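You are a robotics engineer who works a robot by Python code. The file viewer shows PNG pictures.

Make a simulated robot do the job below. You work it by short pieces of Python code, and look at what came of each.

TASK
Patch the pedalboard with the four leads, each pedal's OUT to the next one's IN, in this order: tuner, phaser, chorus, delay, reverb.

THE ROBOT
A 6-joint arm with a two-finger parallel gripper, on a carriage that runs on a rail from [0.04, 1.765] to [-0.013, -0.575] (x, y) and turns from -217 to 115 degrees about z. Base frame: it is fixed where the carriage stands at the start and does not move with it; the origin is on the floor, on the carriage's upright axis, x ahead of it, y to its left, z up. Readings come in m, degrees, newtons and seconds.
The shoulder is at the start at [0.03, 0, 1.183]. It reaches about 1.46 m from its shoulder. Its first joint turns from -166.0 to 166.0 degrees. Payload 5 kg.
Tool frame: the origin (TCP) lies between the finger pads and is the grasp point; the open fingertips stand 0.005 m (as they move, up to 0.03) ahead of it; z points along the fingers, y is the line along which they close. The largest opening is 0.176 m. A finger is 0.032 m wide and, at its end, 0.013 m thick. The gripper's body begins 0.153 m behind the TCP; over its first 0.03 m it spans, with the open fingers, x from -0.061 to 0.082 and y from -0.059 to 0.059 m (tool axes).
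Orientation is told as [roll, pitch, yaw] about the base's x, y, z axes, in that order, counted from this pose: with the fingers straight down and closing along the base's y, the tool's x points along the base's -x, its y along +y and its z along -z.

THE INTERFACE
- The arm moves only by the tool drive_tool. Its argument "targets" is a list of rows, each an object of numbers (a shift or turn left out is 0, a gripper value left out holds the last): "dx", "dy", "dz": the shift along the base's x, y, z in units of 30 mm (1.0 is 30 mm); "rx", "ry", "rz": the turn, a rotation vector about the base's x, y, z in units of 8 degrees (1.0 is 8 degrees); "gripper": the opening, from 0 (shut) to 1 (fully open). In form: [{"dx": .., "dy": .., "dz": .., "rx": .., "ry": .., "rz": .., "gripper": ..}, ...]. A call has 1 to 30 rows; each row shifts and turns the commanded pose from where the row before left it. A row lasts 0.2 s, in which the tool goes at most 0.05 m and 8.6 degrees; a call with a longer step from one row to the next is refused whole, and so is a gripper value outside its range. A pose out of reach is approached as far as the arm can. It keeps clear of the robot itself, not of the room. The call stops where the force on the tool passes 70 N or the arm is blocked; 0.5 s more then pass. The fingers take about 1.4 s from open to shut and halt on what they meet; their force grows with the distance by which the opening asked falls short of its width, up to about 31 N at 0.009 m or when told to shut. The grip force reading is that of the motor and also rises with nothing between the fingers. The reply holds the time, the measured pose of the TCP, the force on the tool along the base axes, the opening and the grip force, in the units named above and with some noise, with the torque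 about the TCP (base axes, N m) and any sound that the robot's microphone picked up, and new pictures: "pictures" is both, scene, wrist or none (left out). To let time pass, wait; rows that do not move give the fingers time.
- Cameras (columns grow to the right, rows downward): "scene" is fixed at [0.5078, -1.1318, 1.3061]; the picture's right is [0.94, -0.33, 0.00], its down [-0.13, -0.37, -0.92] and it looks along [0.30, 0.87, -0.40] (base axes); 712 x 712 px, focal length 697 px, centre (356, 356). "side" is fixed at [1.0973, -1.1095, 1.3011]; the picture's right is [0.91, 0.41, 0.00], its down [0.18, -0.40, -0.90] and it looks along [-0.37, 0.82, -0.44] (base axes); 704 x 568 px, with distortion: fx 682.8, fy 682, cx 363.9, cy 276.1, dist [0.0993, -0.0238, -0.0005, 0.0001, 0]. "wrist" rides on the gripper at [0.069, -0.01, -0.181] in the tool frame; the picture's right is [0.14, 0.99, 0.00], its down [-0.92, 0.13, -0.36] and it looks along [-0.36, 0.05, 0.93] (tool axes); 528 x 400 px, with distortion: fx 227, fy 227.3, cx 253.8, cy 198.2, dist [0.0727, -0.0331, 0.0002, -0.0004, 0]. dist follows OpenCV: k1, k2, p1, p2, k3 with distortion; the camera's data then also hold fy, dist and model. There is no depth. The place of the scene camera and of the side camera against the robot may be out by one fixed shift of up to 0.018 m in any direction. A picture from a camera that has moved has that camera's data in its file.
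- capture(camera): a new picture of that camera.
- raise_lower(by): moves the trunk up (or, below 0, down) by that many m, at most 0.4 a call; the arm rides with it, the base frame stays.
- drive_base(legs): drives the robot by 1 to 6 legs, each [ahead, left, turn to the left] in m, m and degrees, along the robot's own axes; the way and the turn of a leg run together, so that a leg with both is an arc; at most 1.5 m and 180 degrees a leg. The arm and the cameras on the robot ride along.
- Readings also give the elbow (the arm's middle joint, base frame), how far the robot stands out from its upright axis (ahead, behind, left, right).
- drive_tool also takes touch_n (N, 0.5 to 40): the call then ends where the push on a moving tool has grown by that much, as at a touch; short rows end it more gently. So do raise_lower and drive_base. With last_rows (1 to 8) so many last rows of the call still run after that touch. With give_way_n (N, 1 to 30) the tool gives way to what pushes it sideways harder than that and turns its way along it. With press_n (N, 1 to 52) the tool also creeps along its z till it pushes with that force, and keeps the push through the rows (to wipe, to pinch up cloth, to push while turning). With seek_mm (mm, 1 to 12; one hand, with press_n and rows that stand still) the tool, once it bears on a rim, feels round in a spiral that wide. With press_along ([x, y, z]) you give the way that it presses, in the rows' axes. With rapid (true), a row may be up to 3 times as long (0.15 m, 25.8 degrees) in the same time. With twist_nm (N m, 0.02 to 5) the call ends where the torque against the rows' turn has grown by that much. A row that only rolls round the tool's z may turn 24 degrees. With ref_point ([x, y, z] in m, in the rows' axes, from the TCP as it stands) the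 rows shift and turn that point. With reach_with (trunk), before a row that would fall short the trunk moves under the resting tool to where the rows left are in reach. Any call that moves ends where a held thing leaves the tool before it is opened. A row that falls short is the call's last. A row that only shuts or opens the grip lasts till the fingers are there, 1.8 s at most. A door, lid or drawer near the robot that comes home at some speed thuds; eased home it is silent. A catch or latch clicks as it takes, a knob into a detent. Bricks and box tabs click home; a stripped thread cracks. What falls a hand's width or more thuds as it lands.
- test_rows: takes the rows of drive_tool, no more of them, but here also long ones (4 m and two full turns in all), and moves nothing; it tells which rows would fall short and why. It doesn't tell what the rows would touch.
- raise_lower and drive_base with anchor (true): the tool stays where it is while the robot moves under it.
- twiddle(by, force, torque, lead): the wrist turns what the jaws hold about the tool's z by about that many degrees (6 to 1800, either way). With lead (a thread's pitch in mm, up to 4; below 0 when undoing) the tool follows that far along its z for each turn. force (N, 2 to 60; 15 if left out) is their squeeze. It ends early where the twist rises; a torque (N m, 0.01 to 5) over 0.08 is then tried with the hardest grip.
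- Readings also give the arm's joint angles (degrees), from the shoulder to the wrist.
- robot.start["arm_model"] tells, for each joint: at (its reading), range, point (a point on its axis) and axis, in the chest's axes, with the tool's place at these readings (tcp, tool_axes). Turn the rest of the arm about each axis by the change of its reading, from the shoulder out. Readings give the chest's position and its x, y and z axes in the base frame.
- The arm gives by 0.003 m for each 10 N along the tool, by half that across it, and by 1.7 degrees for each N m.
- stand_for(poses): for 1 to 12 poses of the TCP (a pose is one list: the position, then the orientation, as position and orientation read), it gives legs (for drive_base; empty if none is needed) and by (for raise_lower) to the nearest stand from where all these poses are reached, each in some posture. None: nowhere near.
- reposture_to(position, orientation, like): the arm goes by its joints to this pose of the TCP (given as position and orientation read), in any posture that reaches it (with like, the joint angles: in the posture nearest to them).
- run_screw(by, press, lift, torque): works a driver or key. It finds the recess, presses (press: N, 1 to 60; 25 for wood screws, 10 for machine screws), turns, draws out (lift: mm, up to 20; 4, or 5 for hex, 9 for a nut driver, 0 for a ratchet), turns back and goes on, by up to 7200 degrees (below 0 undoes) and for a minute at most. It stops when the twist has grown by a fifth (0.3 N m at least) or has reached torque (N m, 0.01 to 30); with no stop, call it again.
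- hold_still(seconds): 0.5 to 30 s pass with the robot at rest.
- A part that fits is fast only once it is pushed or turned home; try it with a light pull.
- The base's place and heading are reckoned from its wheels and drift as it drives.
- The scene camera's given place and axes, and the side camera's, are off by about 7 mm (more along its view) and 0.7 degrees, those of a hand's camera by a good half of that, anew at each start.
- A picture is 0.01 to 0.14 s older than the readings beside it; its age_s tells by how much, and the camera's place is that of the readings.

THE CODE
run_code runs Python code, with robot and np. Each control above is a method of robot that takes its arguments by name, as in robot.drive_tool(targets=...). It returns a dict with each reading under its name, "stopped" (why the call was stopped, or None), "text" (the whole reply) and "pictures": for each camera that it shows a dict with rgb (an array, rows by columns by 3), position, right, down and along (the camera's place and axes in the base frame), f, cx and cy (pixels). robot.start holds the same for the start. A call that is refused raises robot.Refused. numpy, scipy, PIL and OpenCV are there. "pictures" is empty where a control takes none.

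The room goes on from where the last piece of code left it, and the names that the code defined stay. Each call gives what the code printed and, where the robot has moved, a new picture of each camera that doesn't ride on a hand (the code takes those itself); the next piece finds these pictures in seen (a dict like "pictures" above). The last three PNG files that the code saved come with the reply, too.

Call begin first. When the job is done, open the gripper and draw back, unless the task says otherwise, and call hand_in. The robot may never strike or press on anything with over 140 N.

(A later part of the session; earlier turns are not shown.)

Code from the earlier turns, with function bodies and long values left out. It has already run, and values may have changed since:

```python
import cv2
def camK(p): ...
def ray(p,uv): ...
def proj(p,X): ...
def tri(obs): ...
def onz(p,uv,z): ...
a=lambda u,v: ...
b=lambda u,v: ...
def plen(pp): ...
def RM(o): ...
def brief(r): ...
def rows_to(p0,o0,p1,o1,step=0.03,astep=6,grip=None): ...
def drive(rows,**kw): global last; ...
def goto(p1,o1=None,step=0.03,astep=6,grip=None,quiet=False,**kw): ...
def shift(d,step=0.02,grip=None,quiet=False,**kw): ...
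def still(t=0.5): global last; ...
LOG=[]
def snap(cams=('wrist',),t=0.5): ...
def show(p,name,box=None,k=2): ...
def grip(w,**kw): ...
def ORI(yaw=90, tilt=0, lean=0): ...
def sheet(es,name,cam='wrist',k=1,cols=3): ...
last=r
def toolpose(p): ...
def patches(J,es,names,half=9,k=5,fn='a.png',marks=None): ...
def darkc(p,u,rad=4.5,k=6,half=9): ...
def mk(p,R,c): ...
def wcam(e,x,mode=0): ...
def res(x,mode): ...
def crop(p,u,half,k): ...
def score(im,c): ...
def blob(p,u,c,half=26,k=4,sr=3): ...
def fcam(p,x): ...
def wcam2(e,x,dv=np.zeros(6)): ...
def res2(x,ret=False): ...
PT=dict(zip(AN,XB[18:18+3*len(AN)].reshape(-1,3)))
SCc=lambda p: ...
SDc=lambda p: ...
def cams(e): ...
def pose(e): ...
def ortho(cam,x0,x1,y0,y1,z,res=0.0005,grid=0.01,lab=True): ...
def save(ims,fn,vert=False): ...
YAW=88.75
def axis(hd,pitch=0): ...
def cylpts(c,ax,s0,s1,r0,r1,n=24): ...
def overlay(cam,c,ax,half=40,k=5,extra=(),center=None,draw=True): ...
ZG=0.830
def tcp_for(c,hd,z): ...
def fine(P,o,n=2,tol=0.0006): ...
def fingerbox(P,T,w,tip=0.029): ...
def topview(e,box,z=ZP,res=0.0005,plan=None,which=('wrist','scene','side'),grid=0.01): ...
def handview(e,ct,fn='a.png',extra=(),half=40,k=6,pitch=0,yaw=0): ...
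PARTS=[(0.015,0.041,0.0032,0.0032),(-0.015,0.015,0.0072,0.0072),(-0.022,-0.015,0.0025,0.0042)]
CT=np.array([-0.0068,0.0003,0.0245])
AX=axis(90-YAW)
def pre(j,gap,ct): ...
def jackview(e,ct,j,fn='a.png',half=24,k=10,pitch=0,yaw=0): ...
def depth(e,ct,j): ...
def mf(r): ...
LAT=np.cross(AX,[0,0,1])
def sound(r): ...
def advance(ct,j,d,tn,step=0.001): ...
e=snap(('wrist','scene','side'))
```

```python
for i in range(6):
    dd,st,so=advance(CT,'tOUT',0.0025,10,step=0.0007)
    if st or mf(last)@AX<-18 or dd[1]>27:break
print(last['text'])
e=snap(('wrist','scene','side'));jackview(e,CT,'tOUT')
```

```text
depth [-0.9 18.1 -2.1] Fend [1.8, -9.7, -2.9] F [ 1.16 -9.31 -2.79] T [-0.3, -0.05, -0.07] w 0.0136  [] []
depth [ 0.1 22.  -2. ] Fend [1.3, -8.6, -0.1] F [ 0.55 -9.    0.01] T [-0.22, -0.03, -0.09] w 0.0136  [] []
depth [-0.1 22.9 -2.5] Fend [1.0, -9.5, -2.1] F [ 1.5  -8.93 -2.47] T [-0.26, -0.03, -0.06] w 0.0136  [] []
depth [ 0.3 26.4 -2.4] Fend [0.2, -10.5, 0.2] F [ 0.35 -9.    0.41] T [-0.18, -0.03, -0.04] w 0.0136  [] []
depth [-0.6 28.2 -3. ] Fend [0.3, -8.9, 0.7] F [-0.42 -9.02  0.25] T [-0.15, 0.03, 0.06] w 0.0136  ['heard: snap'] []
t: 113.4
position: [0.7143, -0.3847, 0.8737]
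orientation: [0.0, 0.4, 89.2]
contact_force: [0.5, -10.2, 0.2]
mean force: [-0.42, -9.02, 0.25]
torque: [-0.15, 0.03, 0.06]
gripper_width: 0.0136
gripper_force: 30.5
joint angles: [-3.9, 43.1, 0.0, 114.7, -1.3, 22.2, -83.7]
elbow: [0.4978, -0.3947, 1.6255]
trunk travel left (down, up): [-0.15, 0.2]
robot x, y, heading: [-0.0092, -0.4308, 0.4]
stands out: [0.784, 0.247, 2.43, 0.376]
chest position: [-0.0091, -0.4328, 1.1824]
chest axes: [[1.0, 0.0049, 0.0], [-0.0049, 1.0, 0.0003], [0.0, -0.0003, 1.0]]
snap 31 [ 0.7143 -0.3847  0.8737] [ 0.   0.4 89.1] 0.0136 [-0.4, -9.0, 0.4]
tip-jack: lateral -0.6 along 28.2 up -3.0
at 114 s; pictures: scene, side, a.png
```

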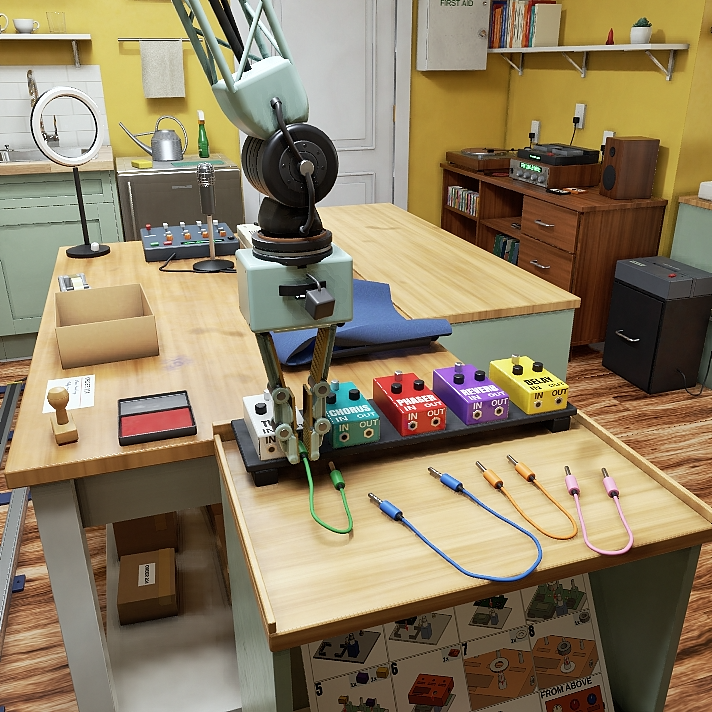

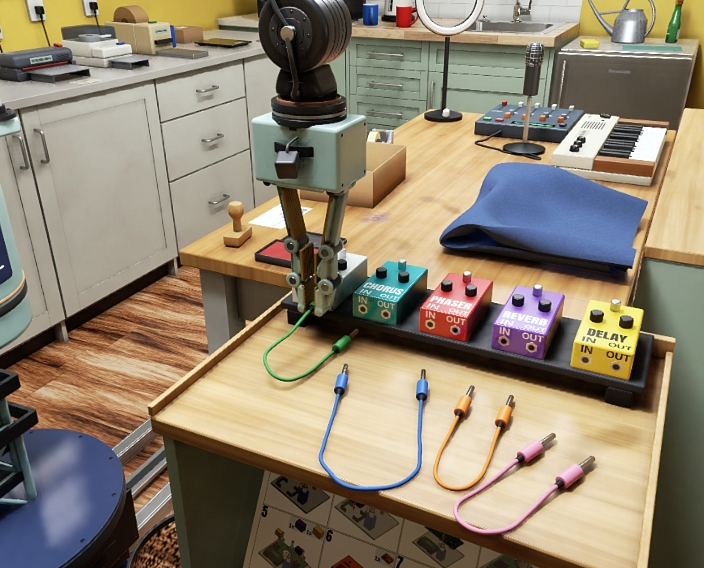

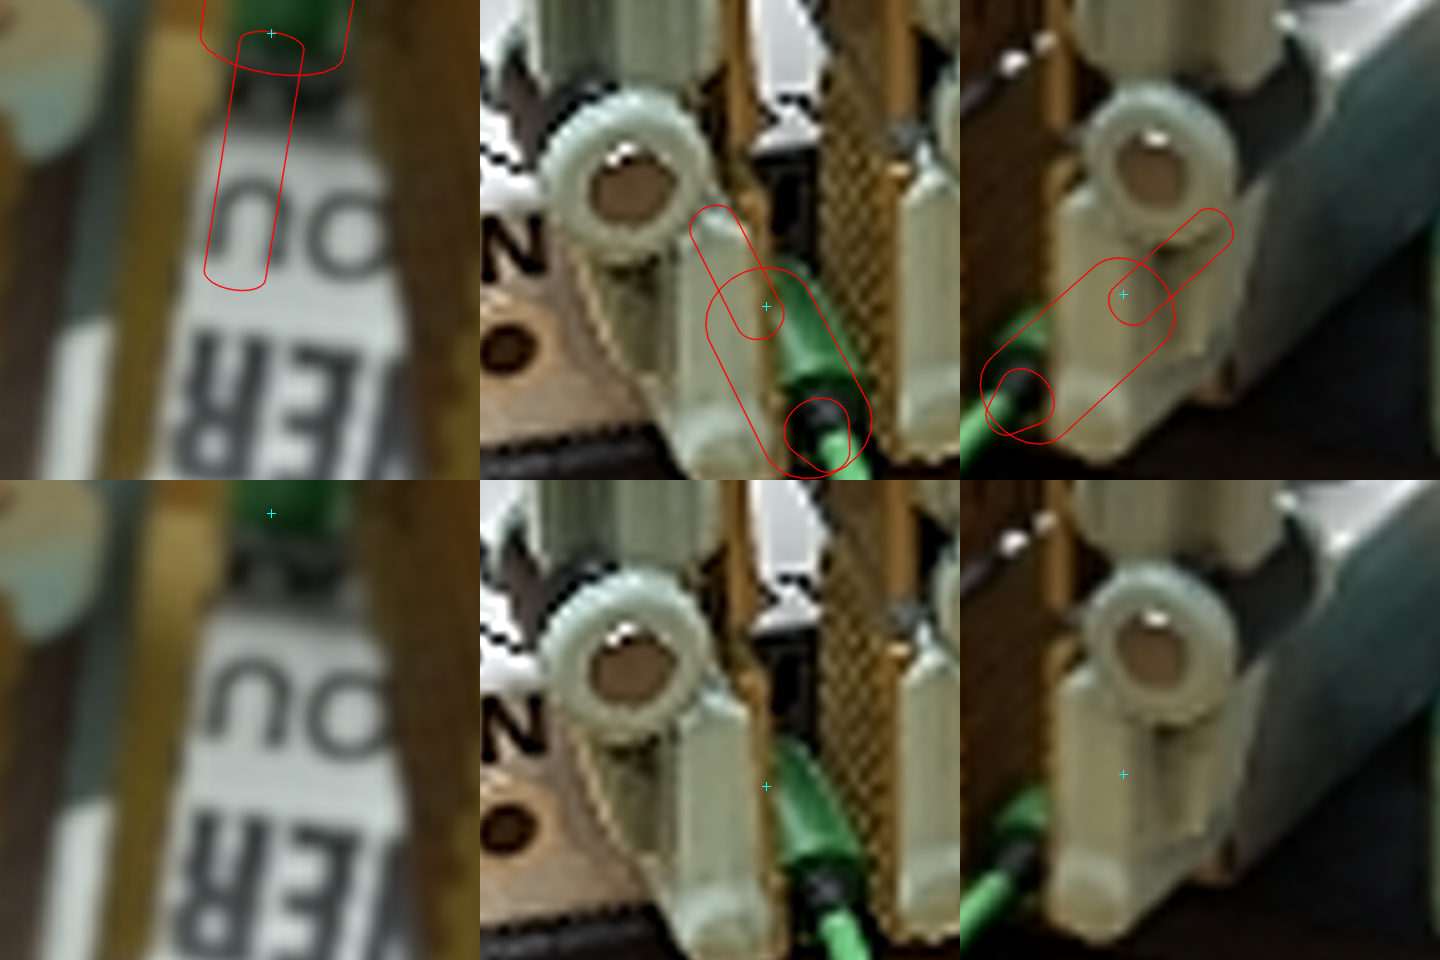

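```python
advance(CT,'tOUT',0.0012,8,step=0.0004)
F=mf(last);shift(AX*(F@AX)*0.00015,quiet=True);still(0.8);print(mf(last))
grip(0.024)
shift([0,0,0.05],step=0.008)
goto([0.79,-0.47,0.93],ORI(YAW),grip=0.5)
e=snap(('wrist','scene','side'))
save(topview(e,(0.66,0.96,-0.60,-0.34),res=0.0006),'a.png')
def seatview(e,js,fn='b.png',half=30,k=6):
    save([np.hstack([overlay(v,PT[j]-AX*0.015,AX,half=half,k=k,center=PT[j]-AX*0.012,draw=False,extra=[PT[j]-AX*0.030+[0,0,0.0072],PT[j]+[0,0,0.0072]]) for v in cams(e).values()]) for j in js],fn,True)
seatview(e,['tOUT'],k=8)
```

```text
depth [-0.8 28.8 -1.6] Fend [1.6, -9.8, 0.9] F [  1.07 -10.09   0.29] T [-0.17, -0.04, -0.05] w 0.0136  [] []
[-0.12 -7.93  0.34]
pos [ 0.7141 -0.3847  0.8748] ori [0.0, 0.3, 89.0] F [-0.7, 1.0, -0.4] T [-0.03, 0.03, 0.02] w 0.0244 gf 0.0 stop None
pos [ 0.7167 -0.382   0.9222] ori [-0.1, 0.3, 89.0] F [-0.1, 0.4, 0.7] T [0.01, 0.02, 0.02] w 0.0244 gf 0.1 stop None
pos [ 0.7877 -0.4711  0.9341] ori [-0.1, -0.3, 89.0] F [0.4, 0.1, -0.1] T [-0.01, 0.03, 0.0] w 0.0877 gf 0.1 stop None
snap 32 [ 0.7875 -0.4711  0.9343] [-0.1 -0.2 89. ] 0.0877 [0.1, -0.2, -0.2]
at 122 s; pictures: scene, side, a.png, b.png
```

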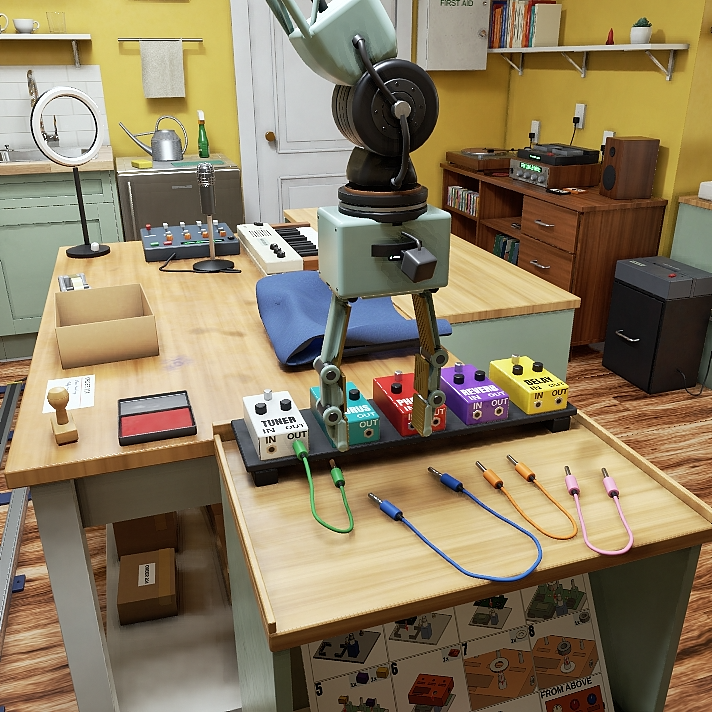

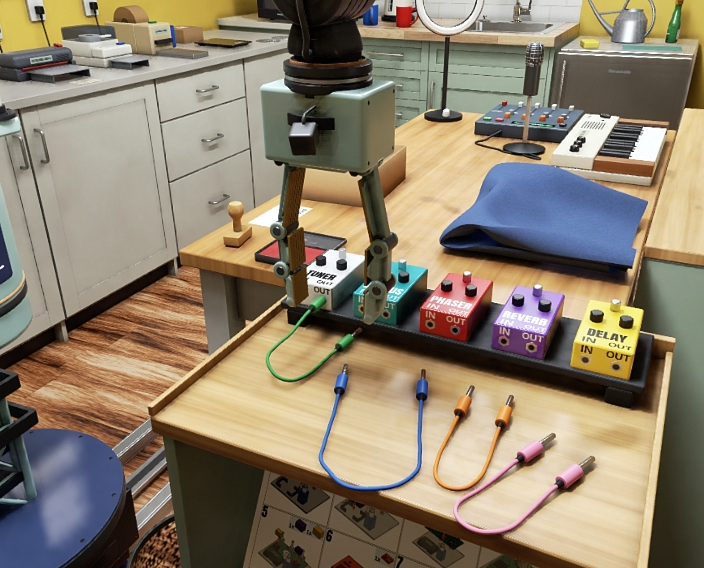

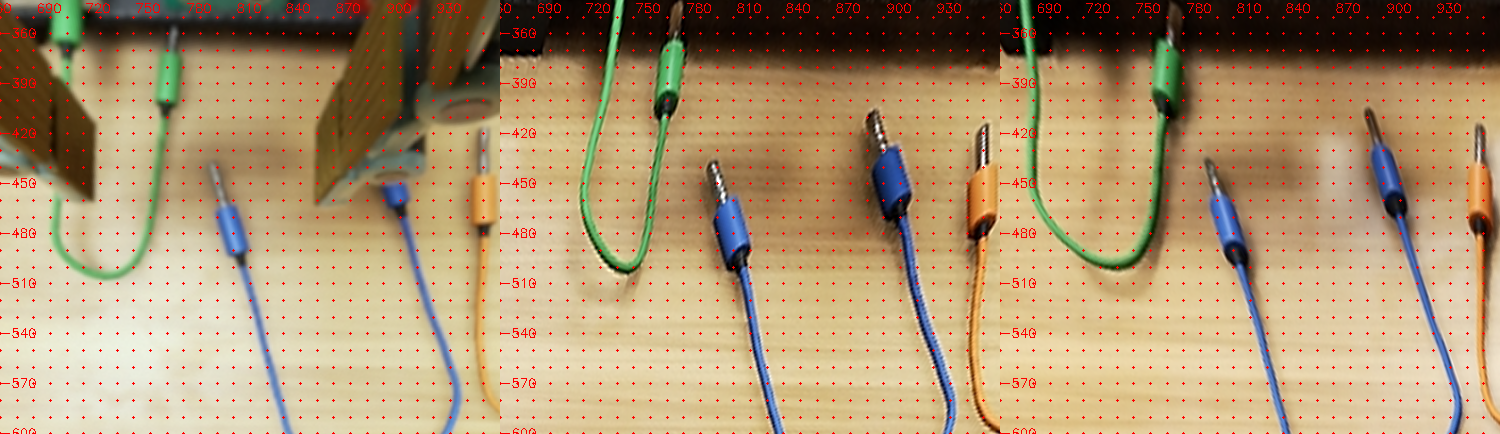

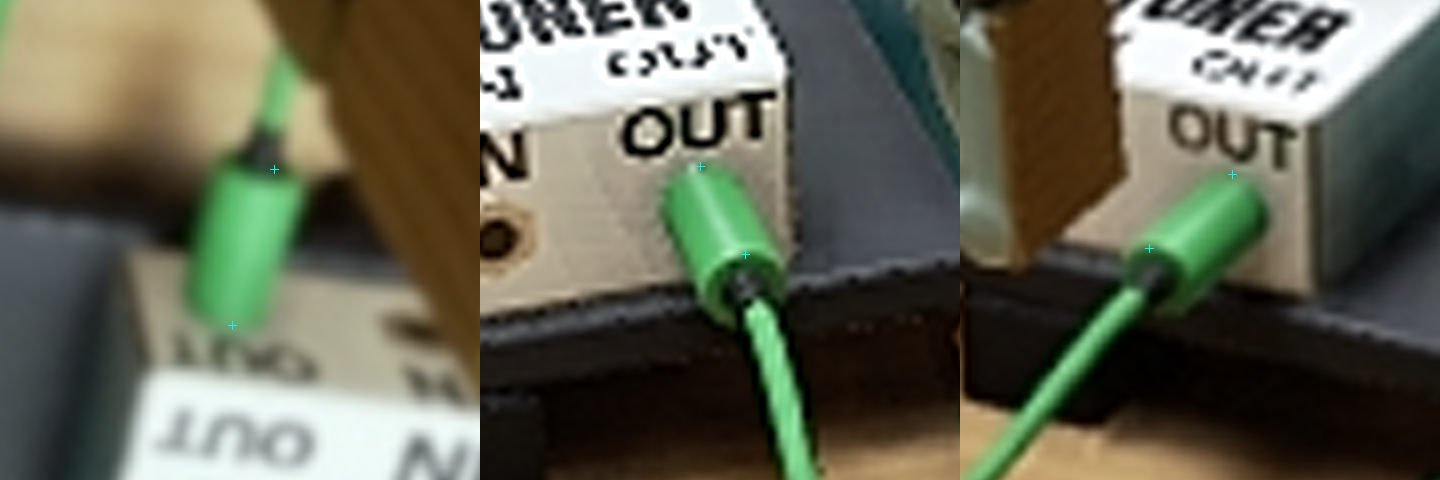

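```python
vs=[cams(LOG[17])['wrist'],cams(LOG[6])['wrist'],cams(LOG[19])['side']]
save([np.hstack([ortho(v,0.64,0.84,-0.42,-0.34,z,0.0004) for v in vs]) for z in (0.836,0.826)],'a.png',True)
goto([0.762,-0.42,0.91],ORI(YAW),grip=0.05/0.176)
e=snap(('wrist','scene','side'))
save(topview(e,(0.70,0.82,-0.45,-0.33),res=0.00025),'b.png')
```

```text
pos [ 0.7619 -0.4197  0.9093] ori [-0.2, 0.6, 88.5] F [-0.9, 0.4, 0.3] T [0.04, -0.03, -0.01] w 0.0497 gf 0.1 stop None
snap 33 [ 0.7621 -0.4198  0.9091] [ 0.   0.3 88.3] 0.0497 [0.7, -0.4, 0.0]
at 124 s; pictures: scene, side, a.png, b.png
```

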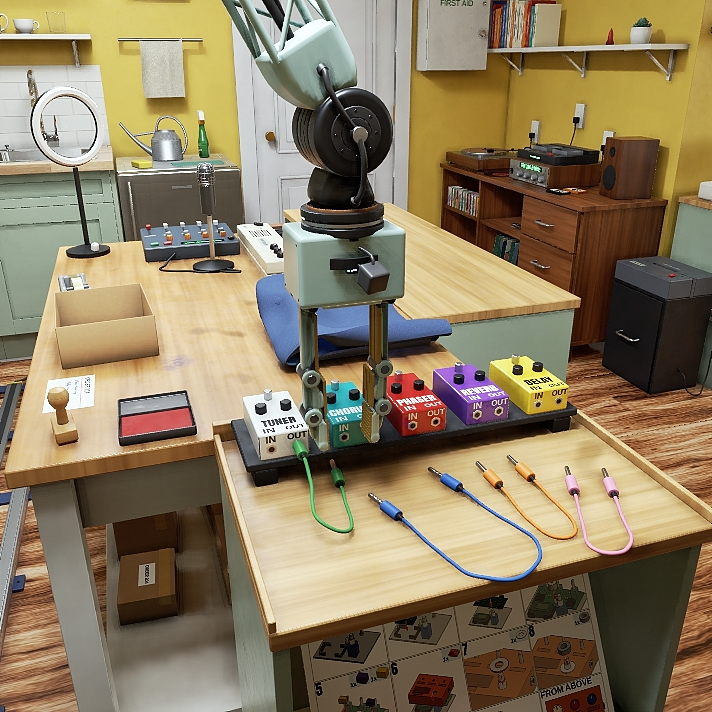

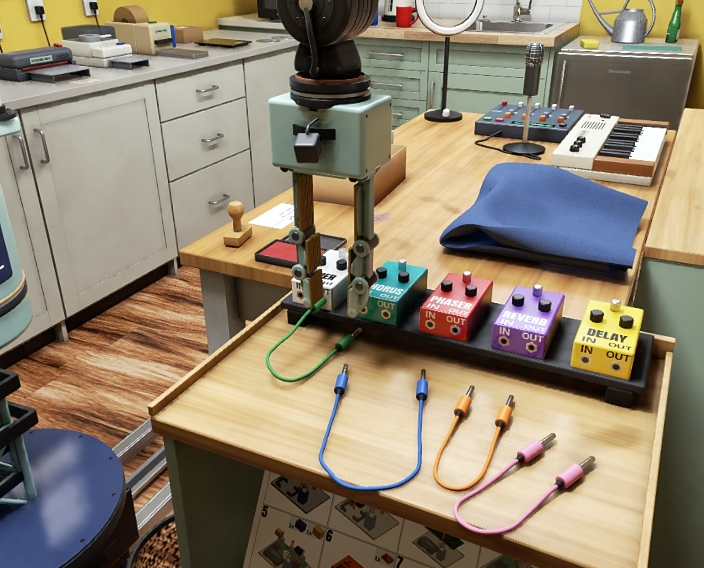

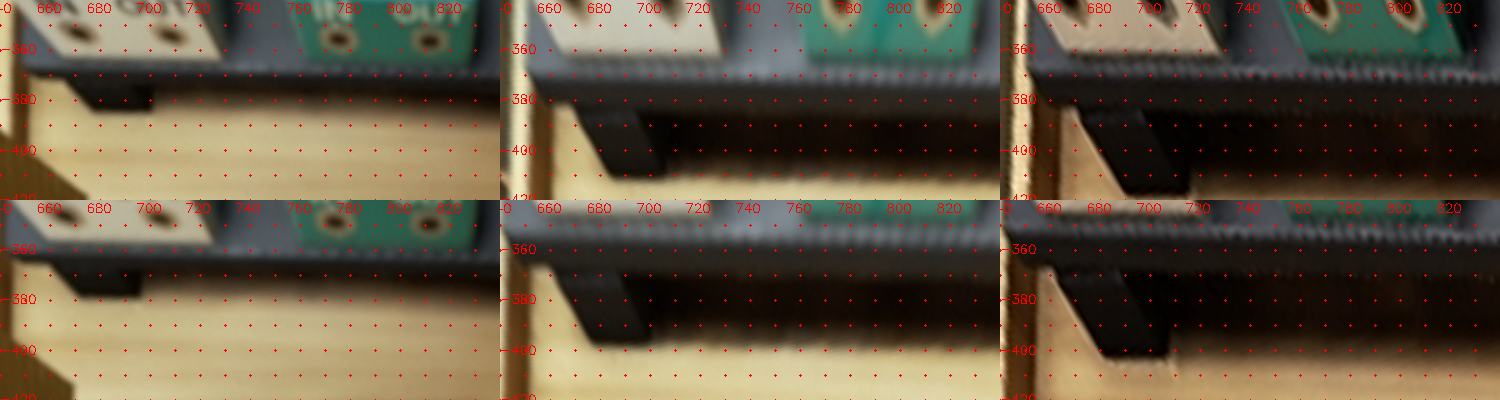

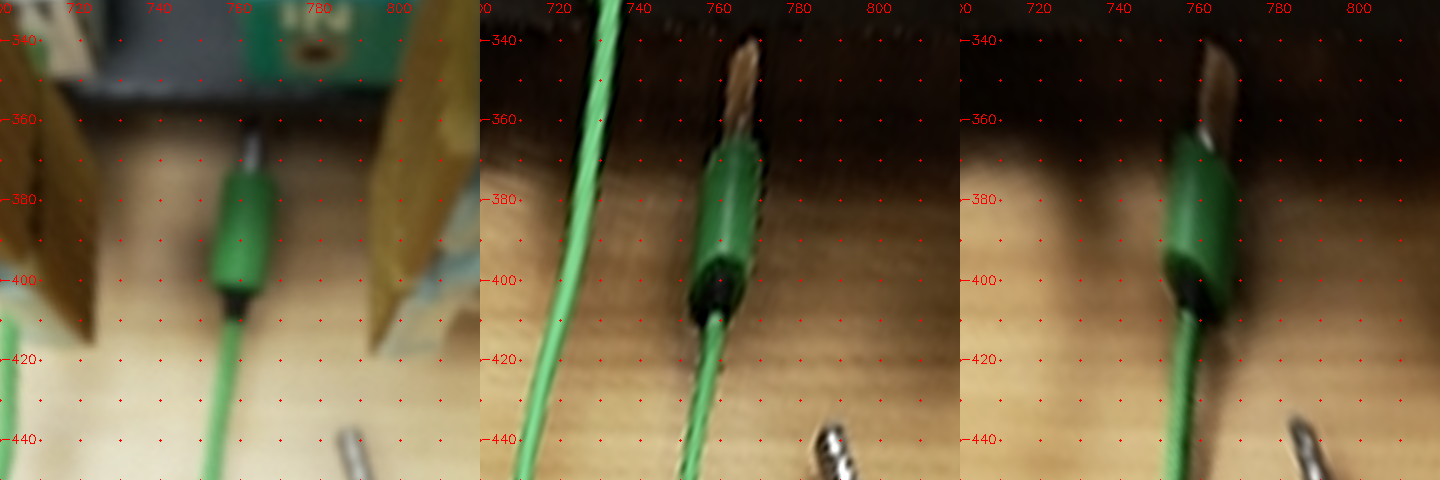

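```python
ZP=0.8065
def plugtop(cam,c,hd,res=0.0002,hw=0.025,hl=0.05):
    # plug-aligned top view with model outline
    ax=axis(hd);la=np.cross(ax,[0,0,1]);xs=np.arange(-hw,hw,res);ys=np.arange(hl+0.005,-hl+0.005,-res);XX,YY=np.meshgrid(xs,ys)
    c=np.array([c[0],c[1],c[2] if len(c)>2 else ZP])
    U=proj(cam,c+XX.reshape(-1,1)*la+YY.reshape(-1,1)*ax).reshape(*XX.shape,2).astype(np.float32)
    im=cv2.remap(cam['rgb'],U[...,0],U[...,1],cv2.INTER_CUBIC);cp=np.array(cam['position'])
    for P_ in PARTS:
        X=cylpts(c,ax,*P_);X=cp+(X-cp)*((c[2]-cp[2])/(X[:,2]-cp[2]))[:,None]
        q=np.c_[((X-c)@la+hw)/res,(hl+0.005-(X-c)@ax)/res]
        cv2.polylines(im,[cv2.convexHull((q*16).astype(np.int32))],True,(255,0,0),1,cv2.LINE_AA,4)
    return im
PL={'b1':([0.7985,-0.4765],-17.5),'b2':([0.8942,-0.447],-17.5),'o1':([0.9485,-0.459],0.5),'o2':([0.9968,-0.458],0.5),'p1':([1.037,-0.506],25),'p2':([1.0805,-0.527],25)}
vi={'b1':17,'b2':18,'o1':19,'o2':19,'p1':19,'p2':10}
save([np.hstack([plugtop(cams(LOG[vi[n]])['wrist'],*PL[n]) for n in PL]),np.hstack([plugtop(cams(LOG[32])['side'],*PL[n]) for n in PL])],'a.png',True)
save(ortho(cams(LOG[32])['side'],0.58,1.18,-0.68,-0.34,0.803,0.0005,grid=0.02),'b.png')
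```

```text
at 124 s; pictures: a.png, b.png
```

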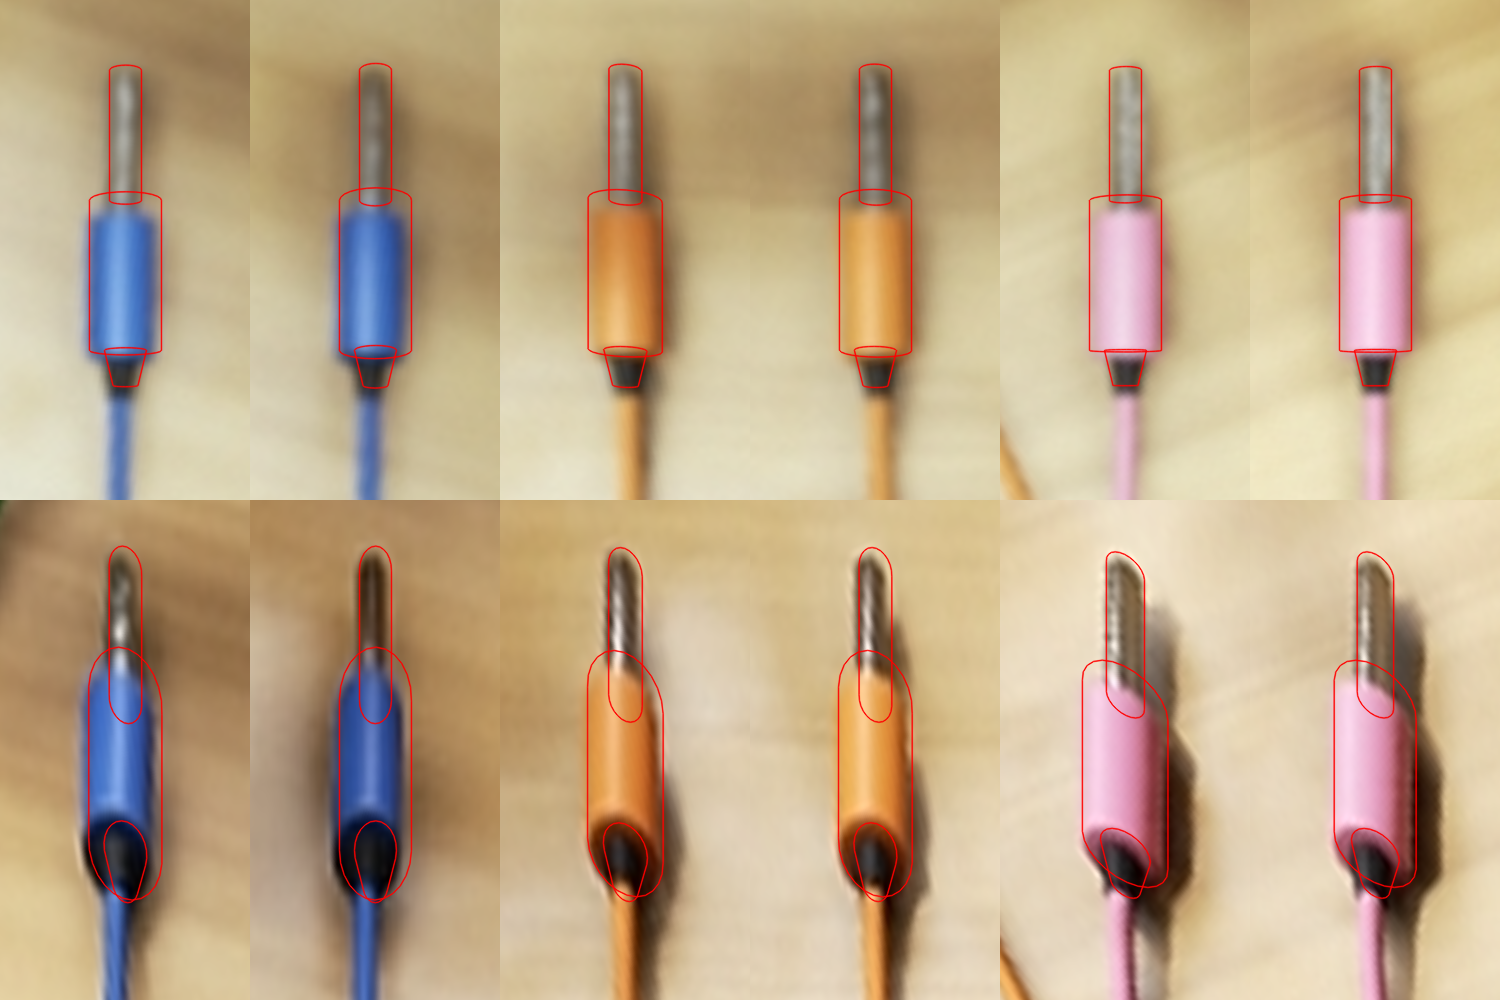

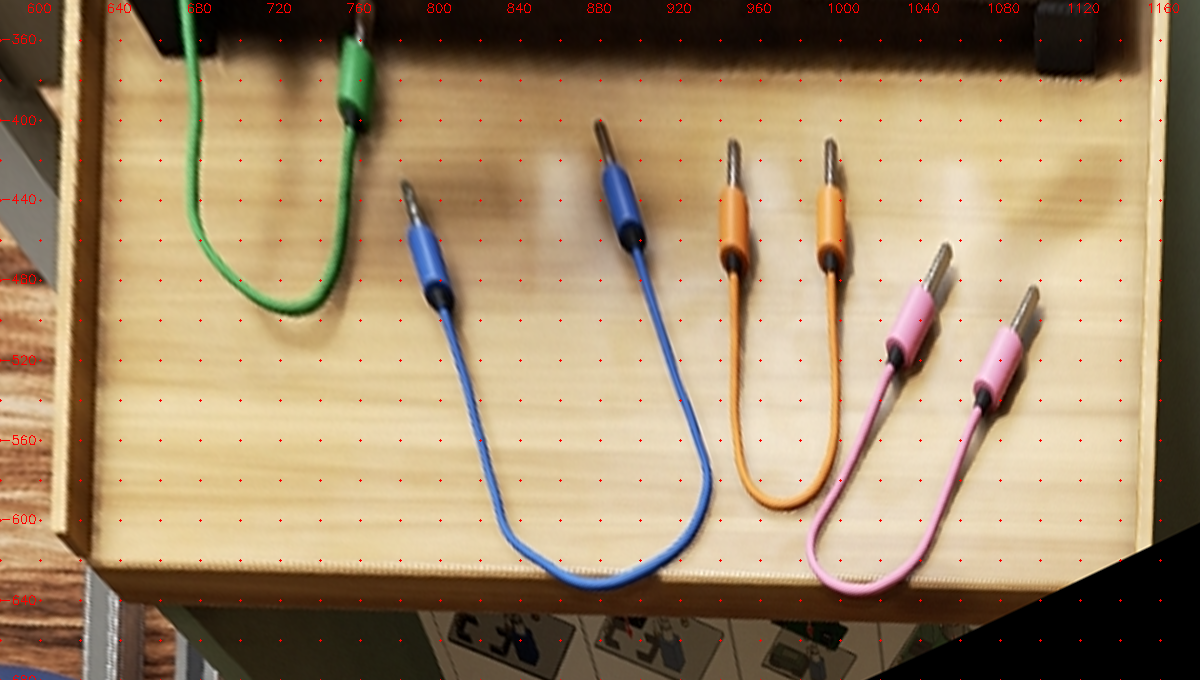

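```python
PARTS=[(0.0125,0.0405,0.0032,0.0032),(-0.016,0.0125,0.007,0.007),(-0.0235,-0.016,0.0025,0.0042)]
def pick(c,hd,back=0.009,w=0.025,zs=0.90,zg=ZG):
    o=ORI(90-hd);P=np.array([c[0],c[1],0.])-axis(hd)*back
    if last['position'][2]<zs-0.005: goto([*last['position'][:2],zs],quiet=True,step=0.015)
    goto([P[0],P[1],zs],o,grip=w/0.176,quiet=True);fine(np.array([P[0],P[1],zs]),o,n=1)
    r=goto([P[0],P[1],zg+0.02],o,step=0.005,touch_n=4,quiet=True)
    if r['stopped']: brief(r);return None
    fine(np.array([P[0],P[1],zg+0.02]),o,n=1)
    r=shift([0,0,-0.02],step=0.004,touch_n=4,quiet=True)
    if r['stopped']: brief(r);return None
    fine(np.array([P[0],P[1],zg]),o,n=1)
    grip(0.0)
    e=snap(('wrist','scene','side'));Pg,Tg=pose(e)
    ct=Tg.T@(np.array([c[0],c[1],ZP])-Pg);print('ct',ct);ct[1]=0.0003
    return ct
def overview(e,fn='b.png',which='side',z=0.803): save(ortho(cams(e)[which],0.58,1.18,-0.74,-0.34,z,0.0006,grid=0.02),fn)
ct=pick(*PL['b2'])
if ct is not None:
    handview(LOG[-1],ct)
    shift([0,0,0.003],quiet=True)
    goto([0.895,-0.52,0.833],ORI(90+10),step=0.005,astep=1)
    e=snap(('wrist','scene','side'));overview(e)
```

```text
pos [ 0.8985 -0.4555  0.8294] ori [0.0, -0.1, 107.6] F [0.2, 0.5, 1.3] T [0.03, 0.02, 0.01] w 0.0248 gf 0.1 stop stopped in row 5: the force on the tool changed by as much as was asked; the commanded pose now lies on the row's line, as far along as the tool got
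at 132 s; pictures: scene, side
```

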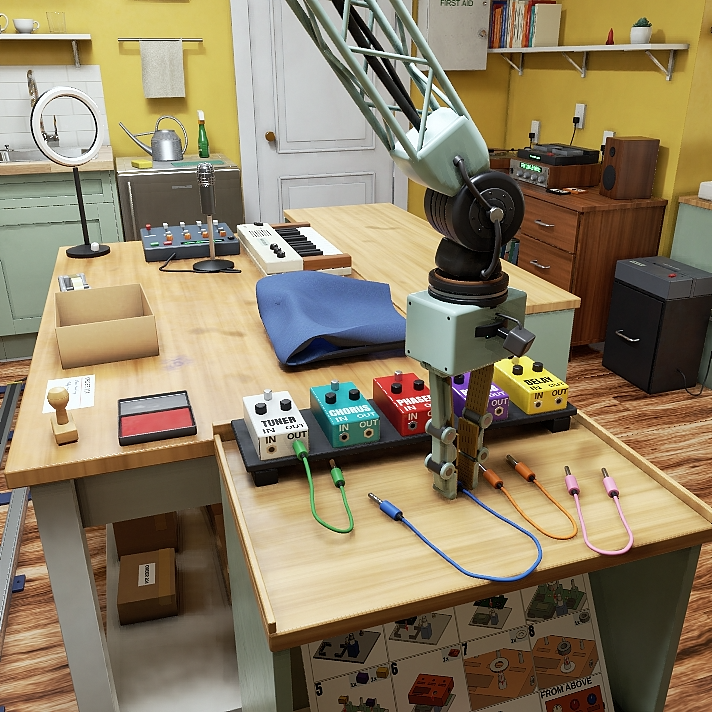

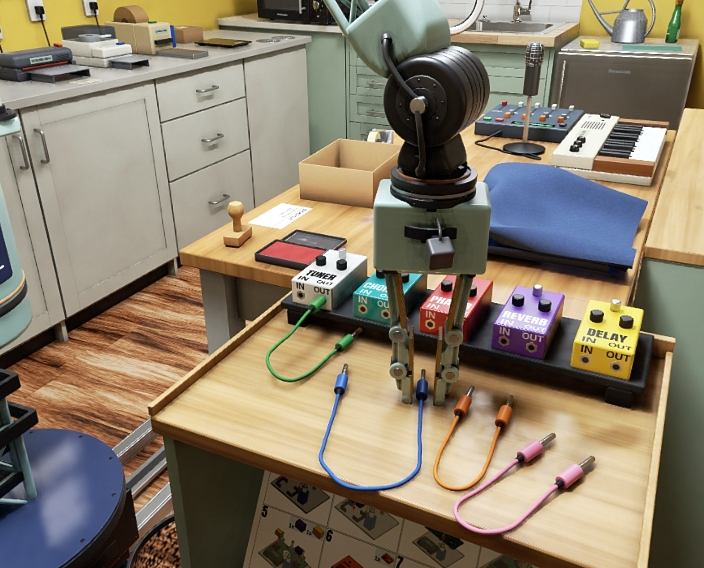

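```python
ZG=0.831
def close_on(c):
    grip(0.0)
    e=snap(('wrist','scene','side'));Pg,Tg=pose(e)
    ct=Tg.T@(np.array([c[0],c[1],ZP])-Pg);print('ct',ct);ct[1]=0.0003
    return ct
def pick(c,hd,back=0.009,w=0.025,zs=0.90,zg=ZG):
    o=ORI(90-hd);P=np.array([c[0],c[1],0.])-axis(hd)*back
    if last['position'][2]<zs-0.005: goto([*last['position'][:2],zs],quiet=True,step=0.015)
    goto([P[0],P[1],zs],o,grip=w/0.176,quiet=True);fine(np.array([P[0],P[1],zs]),o,n=1)
    r=goto([P[0],P[1],zg+0.02],o,step=0.005,touch_n=4,quiet=True)
    if r['stopped']: brief(r);return None
    fine(np.array([P[0],P[1],zg+0.02]),o,n=1)
    r=shift([0,0,-0.02],step=0.004,touch_n=4,quiet=True)
    if r['stopped']:
        brief(r)
        if r['position'][2]>0.8325:return None
        shift([0,0,0.0015],quiet=True)
    else: fine(np.array([P[0],P[1],zg]),o,n=1)
    return close_on(c)
shift([0,0,0.0015])
ct=close_on(PL['b2'][0]);handview(LOG[-1],ct)
shift([0,0,0.003],quiet=True)
goto([0.885,-0.52,0.834],ORI(90+5),step=0.005,astep=1)
e=snap(('wrist','scene','side'));overview(e)
```

```text
pos [ 0.8975 -0.4549  0.8301] ori [0.0, -0.1, 107.6] F [-0.3, 0.7, 0.0] T [0.0, -0.01, 0.02] w 0.0248 gf 0.0 stop None
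pos [ 0.8976 -0.4549  0.83  ] ori [0.0, -0.1, 107.6] F [-0.2, 0.0, 0.4] T [0.03, 0.02, 0.03] w 0.0136 gf 31.0 stop None
snap 34 [ 0.8976 -0.4549  0.8299] [  0.   -0.1 107.6] 0.0136 [0.8, 0.3, -0.1]
ct [-0.0078  0.0014  0.0234]
pos [ 0.8854 -0.5206  0.833 ] ori [0.0, 0.5, 94.9] F [0.9, -0.9, 0.0] T [0.01, -0.02, 0.01] w 0.0136 gf 30.7 stop None
snap 35 [ 0.8854 -0.5205  0.8331] [-0.1  0.5 95. ] 0.0136 [0.3, -0.4, -0.4]
at 138 s; pictures: scene, side, a.png, b.png
```

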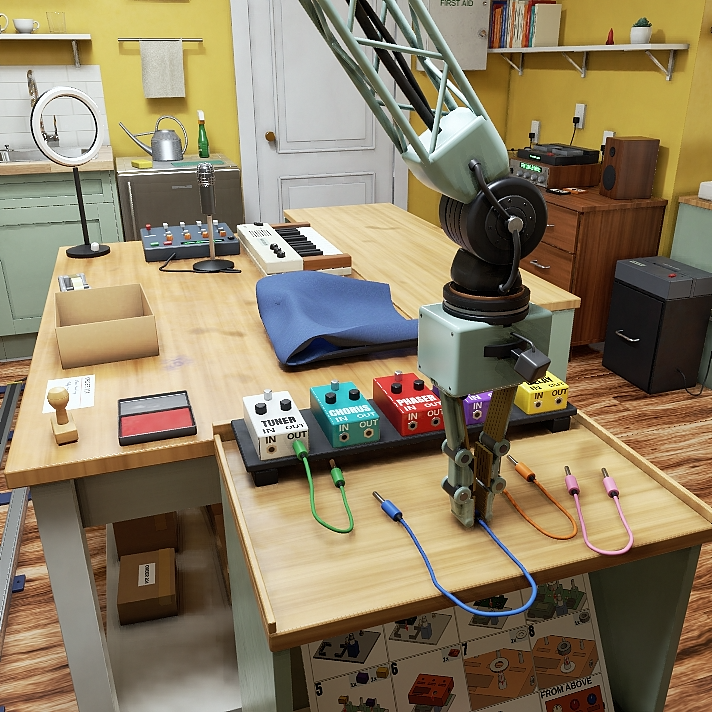

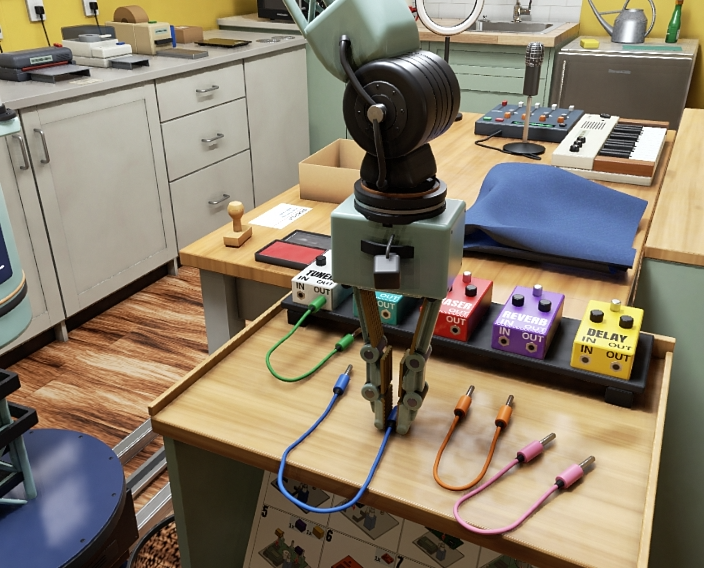

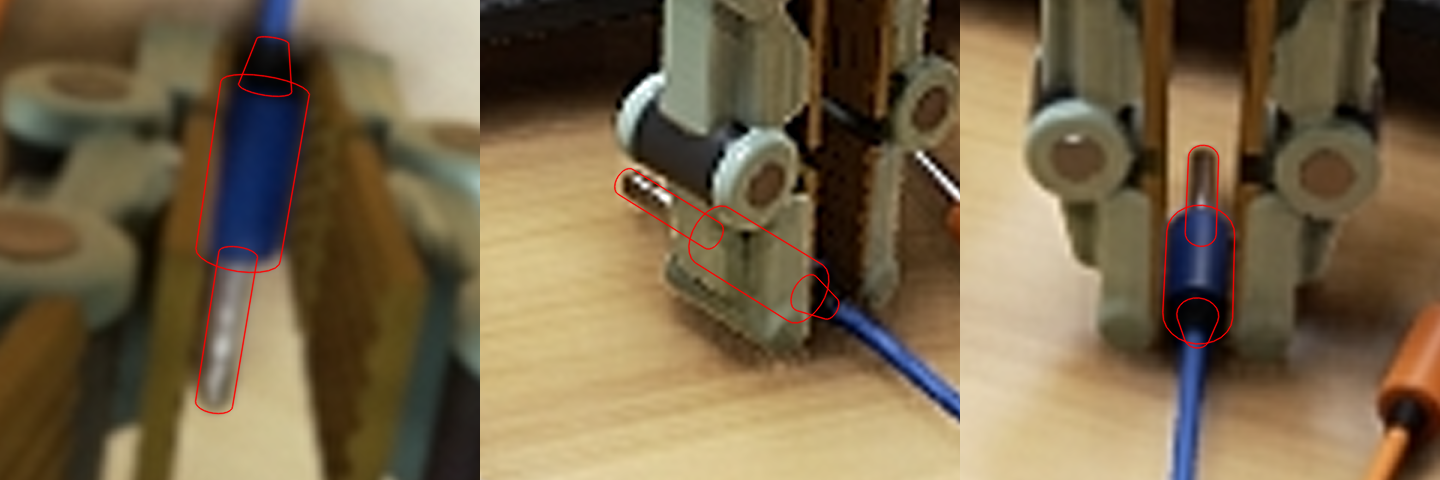

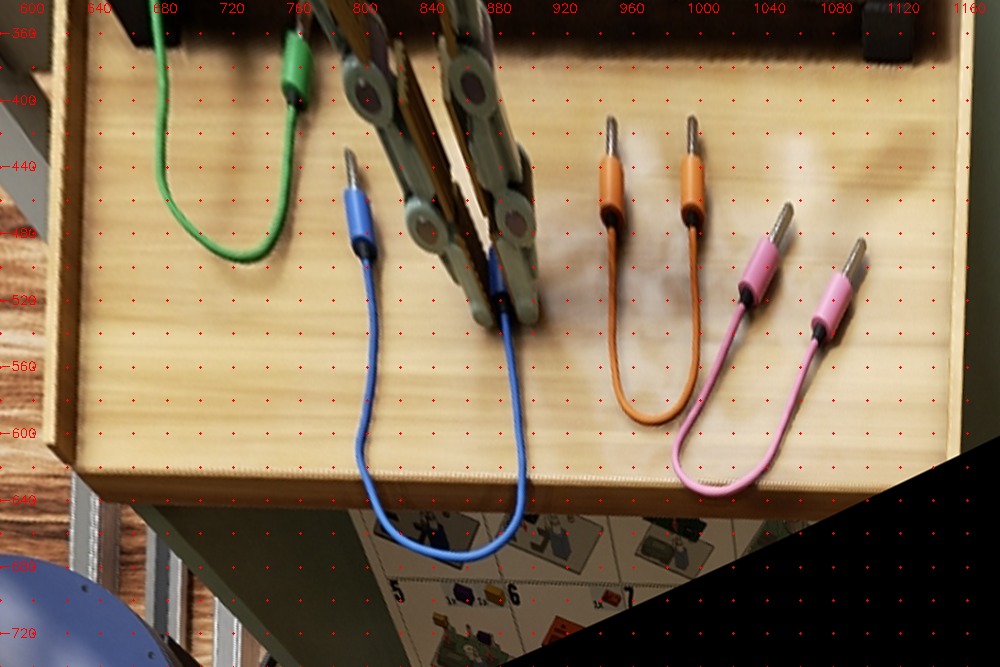

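```python
def setdown(w=0.025,up=0.06):
    r=shift([0,0,-0.006],step=0.001,touch_n=3,quiet=True);brief(r)
    if r['stopped']: shift([0,0,0.0007],quiet=True)
    grip(w);shift([0,0,up],step=0.01,quiet=True)
goto([0.855,-0.553,0.834],ORI(90-35),step=0.005,astep=2)
setdown()
goto([0.82,-0.55,0.93],ORI(90),grip=0.5,quiet=True)
e=snap(('wrist','scene','side'));save(topview(e,(0.62,0.92,-0.70,-0.38),res=0.0006),'a.png')
```

```text
pos [ 0.8546 -0.5525  0.8324] ori [0.1, 0.1, 55.0] F [-0.6, 0.0, -1.1] T [0.06, -0.01, 0.02] w 0.0136 gf 30.6 stop None
pos [ 0.8566 -0.5524  0.8295] ori [0.1, 0.1, 55.0] F [-0.4, -0.1, -0.3] T [0.0, 0.0, 0.0] w 0.0136 gf 30.6 stop stopped in row 5: the force on the tool changed by as much as was asked; the commanded pose now lies on the row's line, as far along as the tool got
pos [ 0.8566 -0.5524  0.8295] ori [0.1, 0.1, 55.0] F [0.5, 1.3, 0.4] T [0.01, 0.01, 0.0] w 0.0243 gf 0.0 stop None
snap 36 [ 0.8204 -0.5522  0.9301] [ 0.2 -0.1 89.9] 0.0873 [-0.1, 0.2, 0.6]
at 149 s; pictures: scene, side, a.png
```

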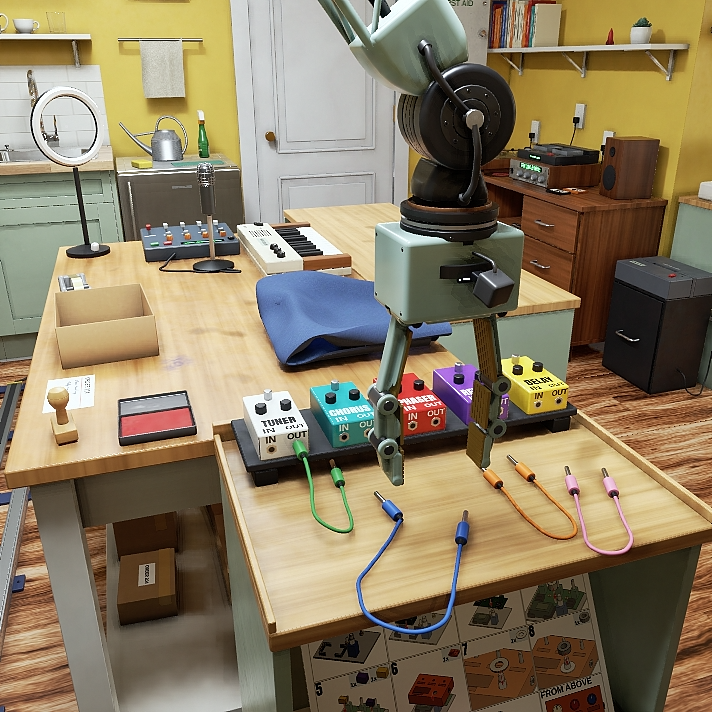

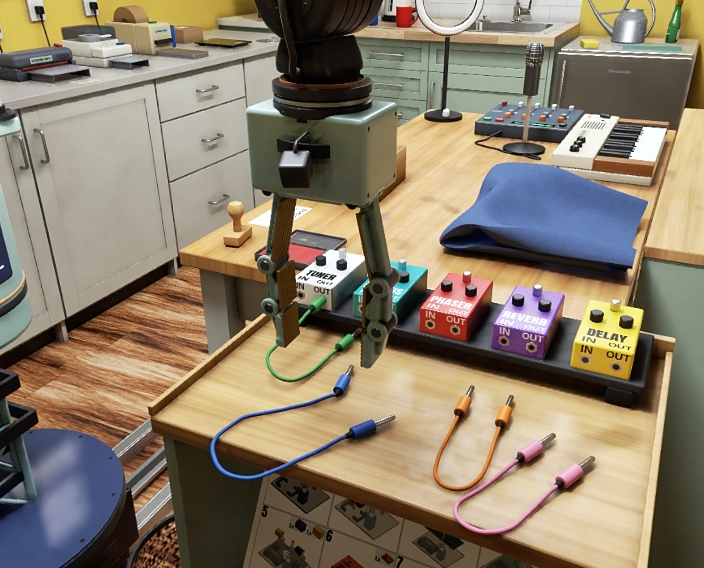

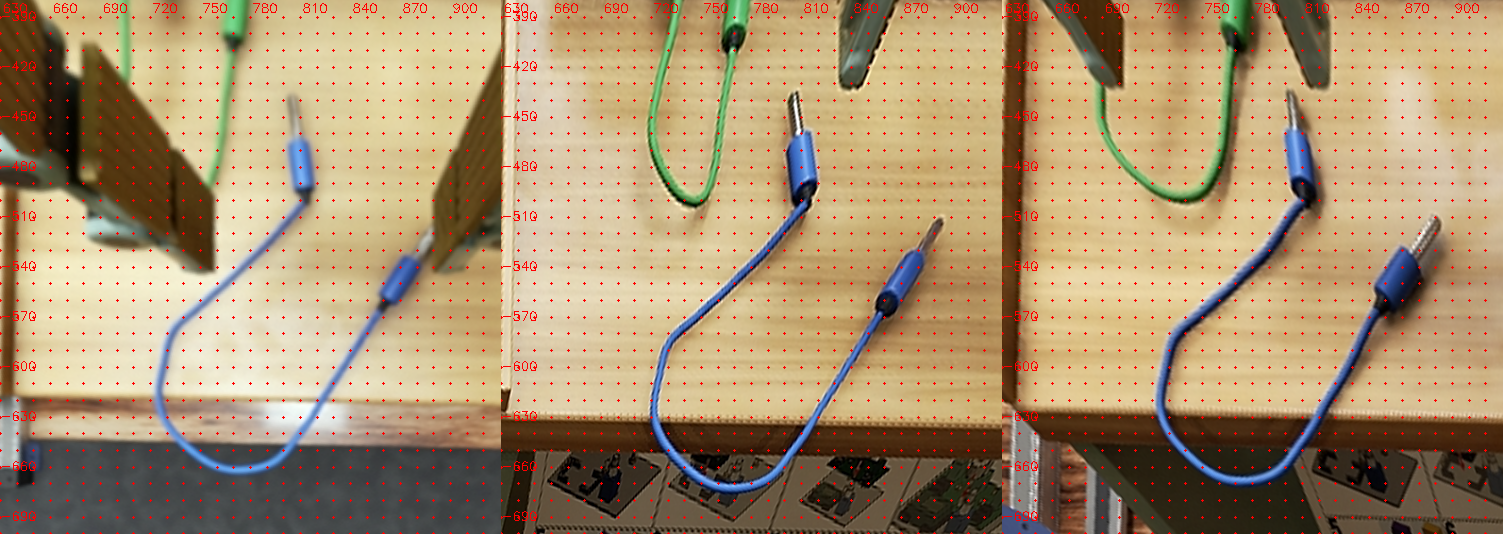

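```python
ct=pick([0.8005,-0.4778],-6.5)
if ct is not None:
    handview(LOG[-1],ct)
    shift([0,0,0.003],quiet=True)
    goto([0.785,-0.52,0.834],ORI(90-25),step=0.005,astep=3)
    goto([0.762,-0.548,0.834],ORI(90-45),step=0.005,astep=3)
    setdown()
    goto([0.79,-0.48,0.93],ORI(90),grip=0.7,quiet=True)
    e=snap(('wrist','scene','side'));save(topview(e,(0.62,0.92,-0.70,-0.34),res=0.0006),'b.png')
```

```text
pos [ 0.7998 -0.4869  0.8309] ori [0.0, 0.1, 96.4] F [0.0, 0.7, -0.7] T [0.01, -0.01, 0.01] w 0.0133 gf 30.6 stop None
snap 37 [ 0.7998 -0.4869  0.8309] [ 0.   0.1 96.4] 0.0133 [0.5, -0.5, 0.3]
ct [-0.0093 -0.0014  0.0245]
pos [ 0.7856 -0.5187  0.833 ] ori [0.2, -0.4, 65.1] F [-0.5, 0.2, -0.2] T [0.01, 0.0, 0.01] w 0.0133 gf 31.0 stop None
pos [ 0.7625 -0.5489  0.8338] ori [0.1, 0.4, 45.1] F [0.2, -0.3, -0.3] T [-0.01, -0.02, 0.0] w 0.0133 gf 30.8 stop None
pos [ 0.762  -0.5484  0.8303] ori [0.1, 0.4, 45.1] F [0.9, -0.1, -0.7] T [0.0, -0.03, 0.0] w 0.0133 gf 30.7 stop stopped in row 5: the force on the tool changed by as much as was asked; the commanded pose now lies on the row's line, as far along as the tool got
pos [ 0.7621 -0.5485  0.8319] ori [0.1, 0.4, 45.1] F [0.8, 0.8, 0.8] T [-0.01, -0.03, -0.02] w 0.0244 gf 0.0 stop None
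snap 38 [ 0.7903 -0.4794  0.9299] [-0.2 -0.3 90. ] 0.1233 [-0.8, -0.4, -0.2]
at 171 s; pictures: scene, side, a.png, b.png
```

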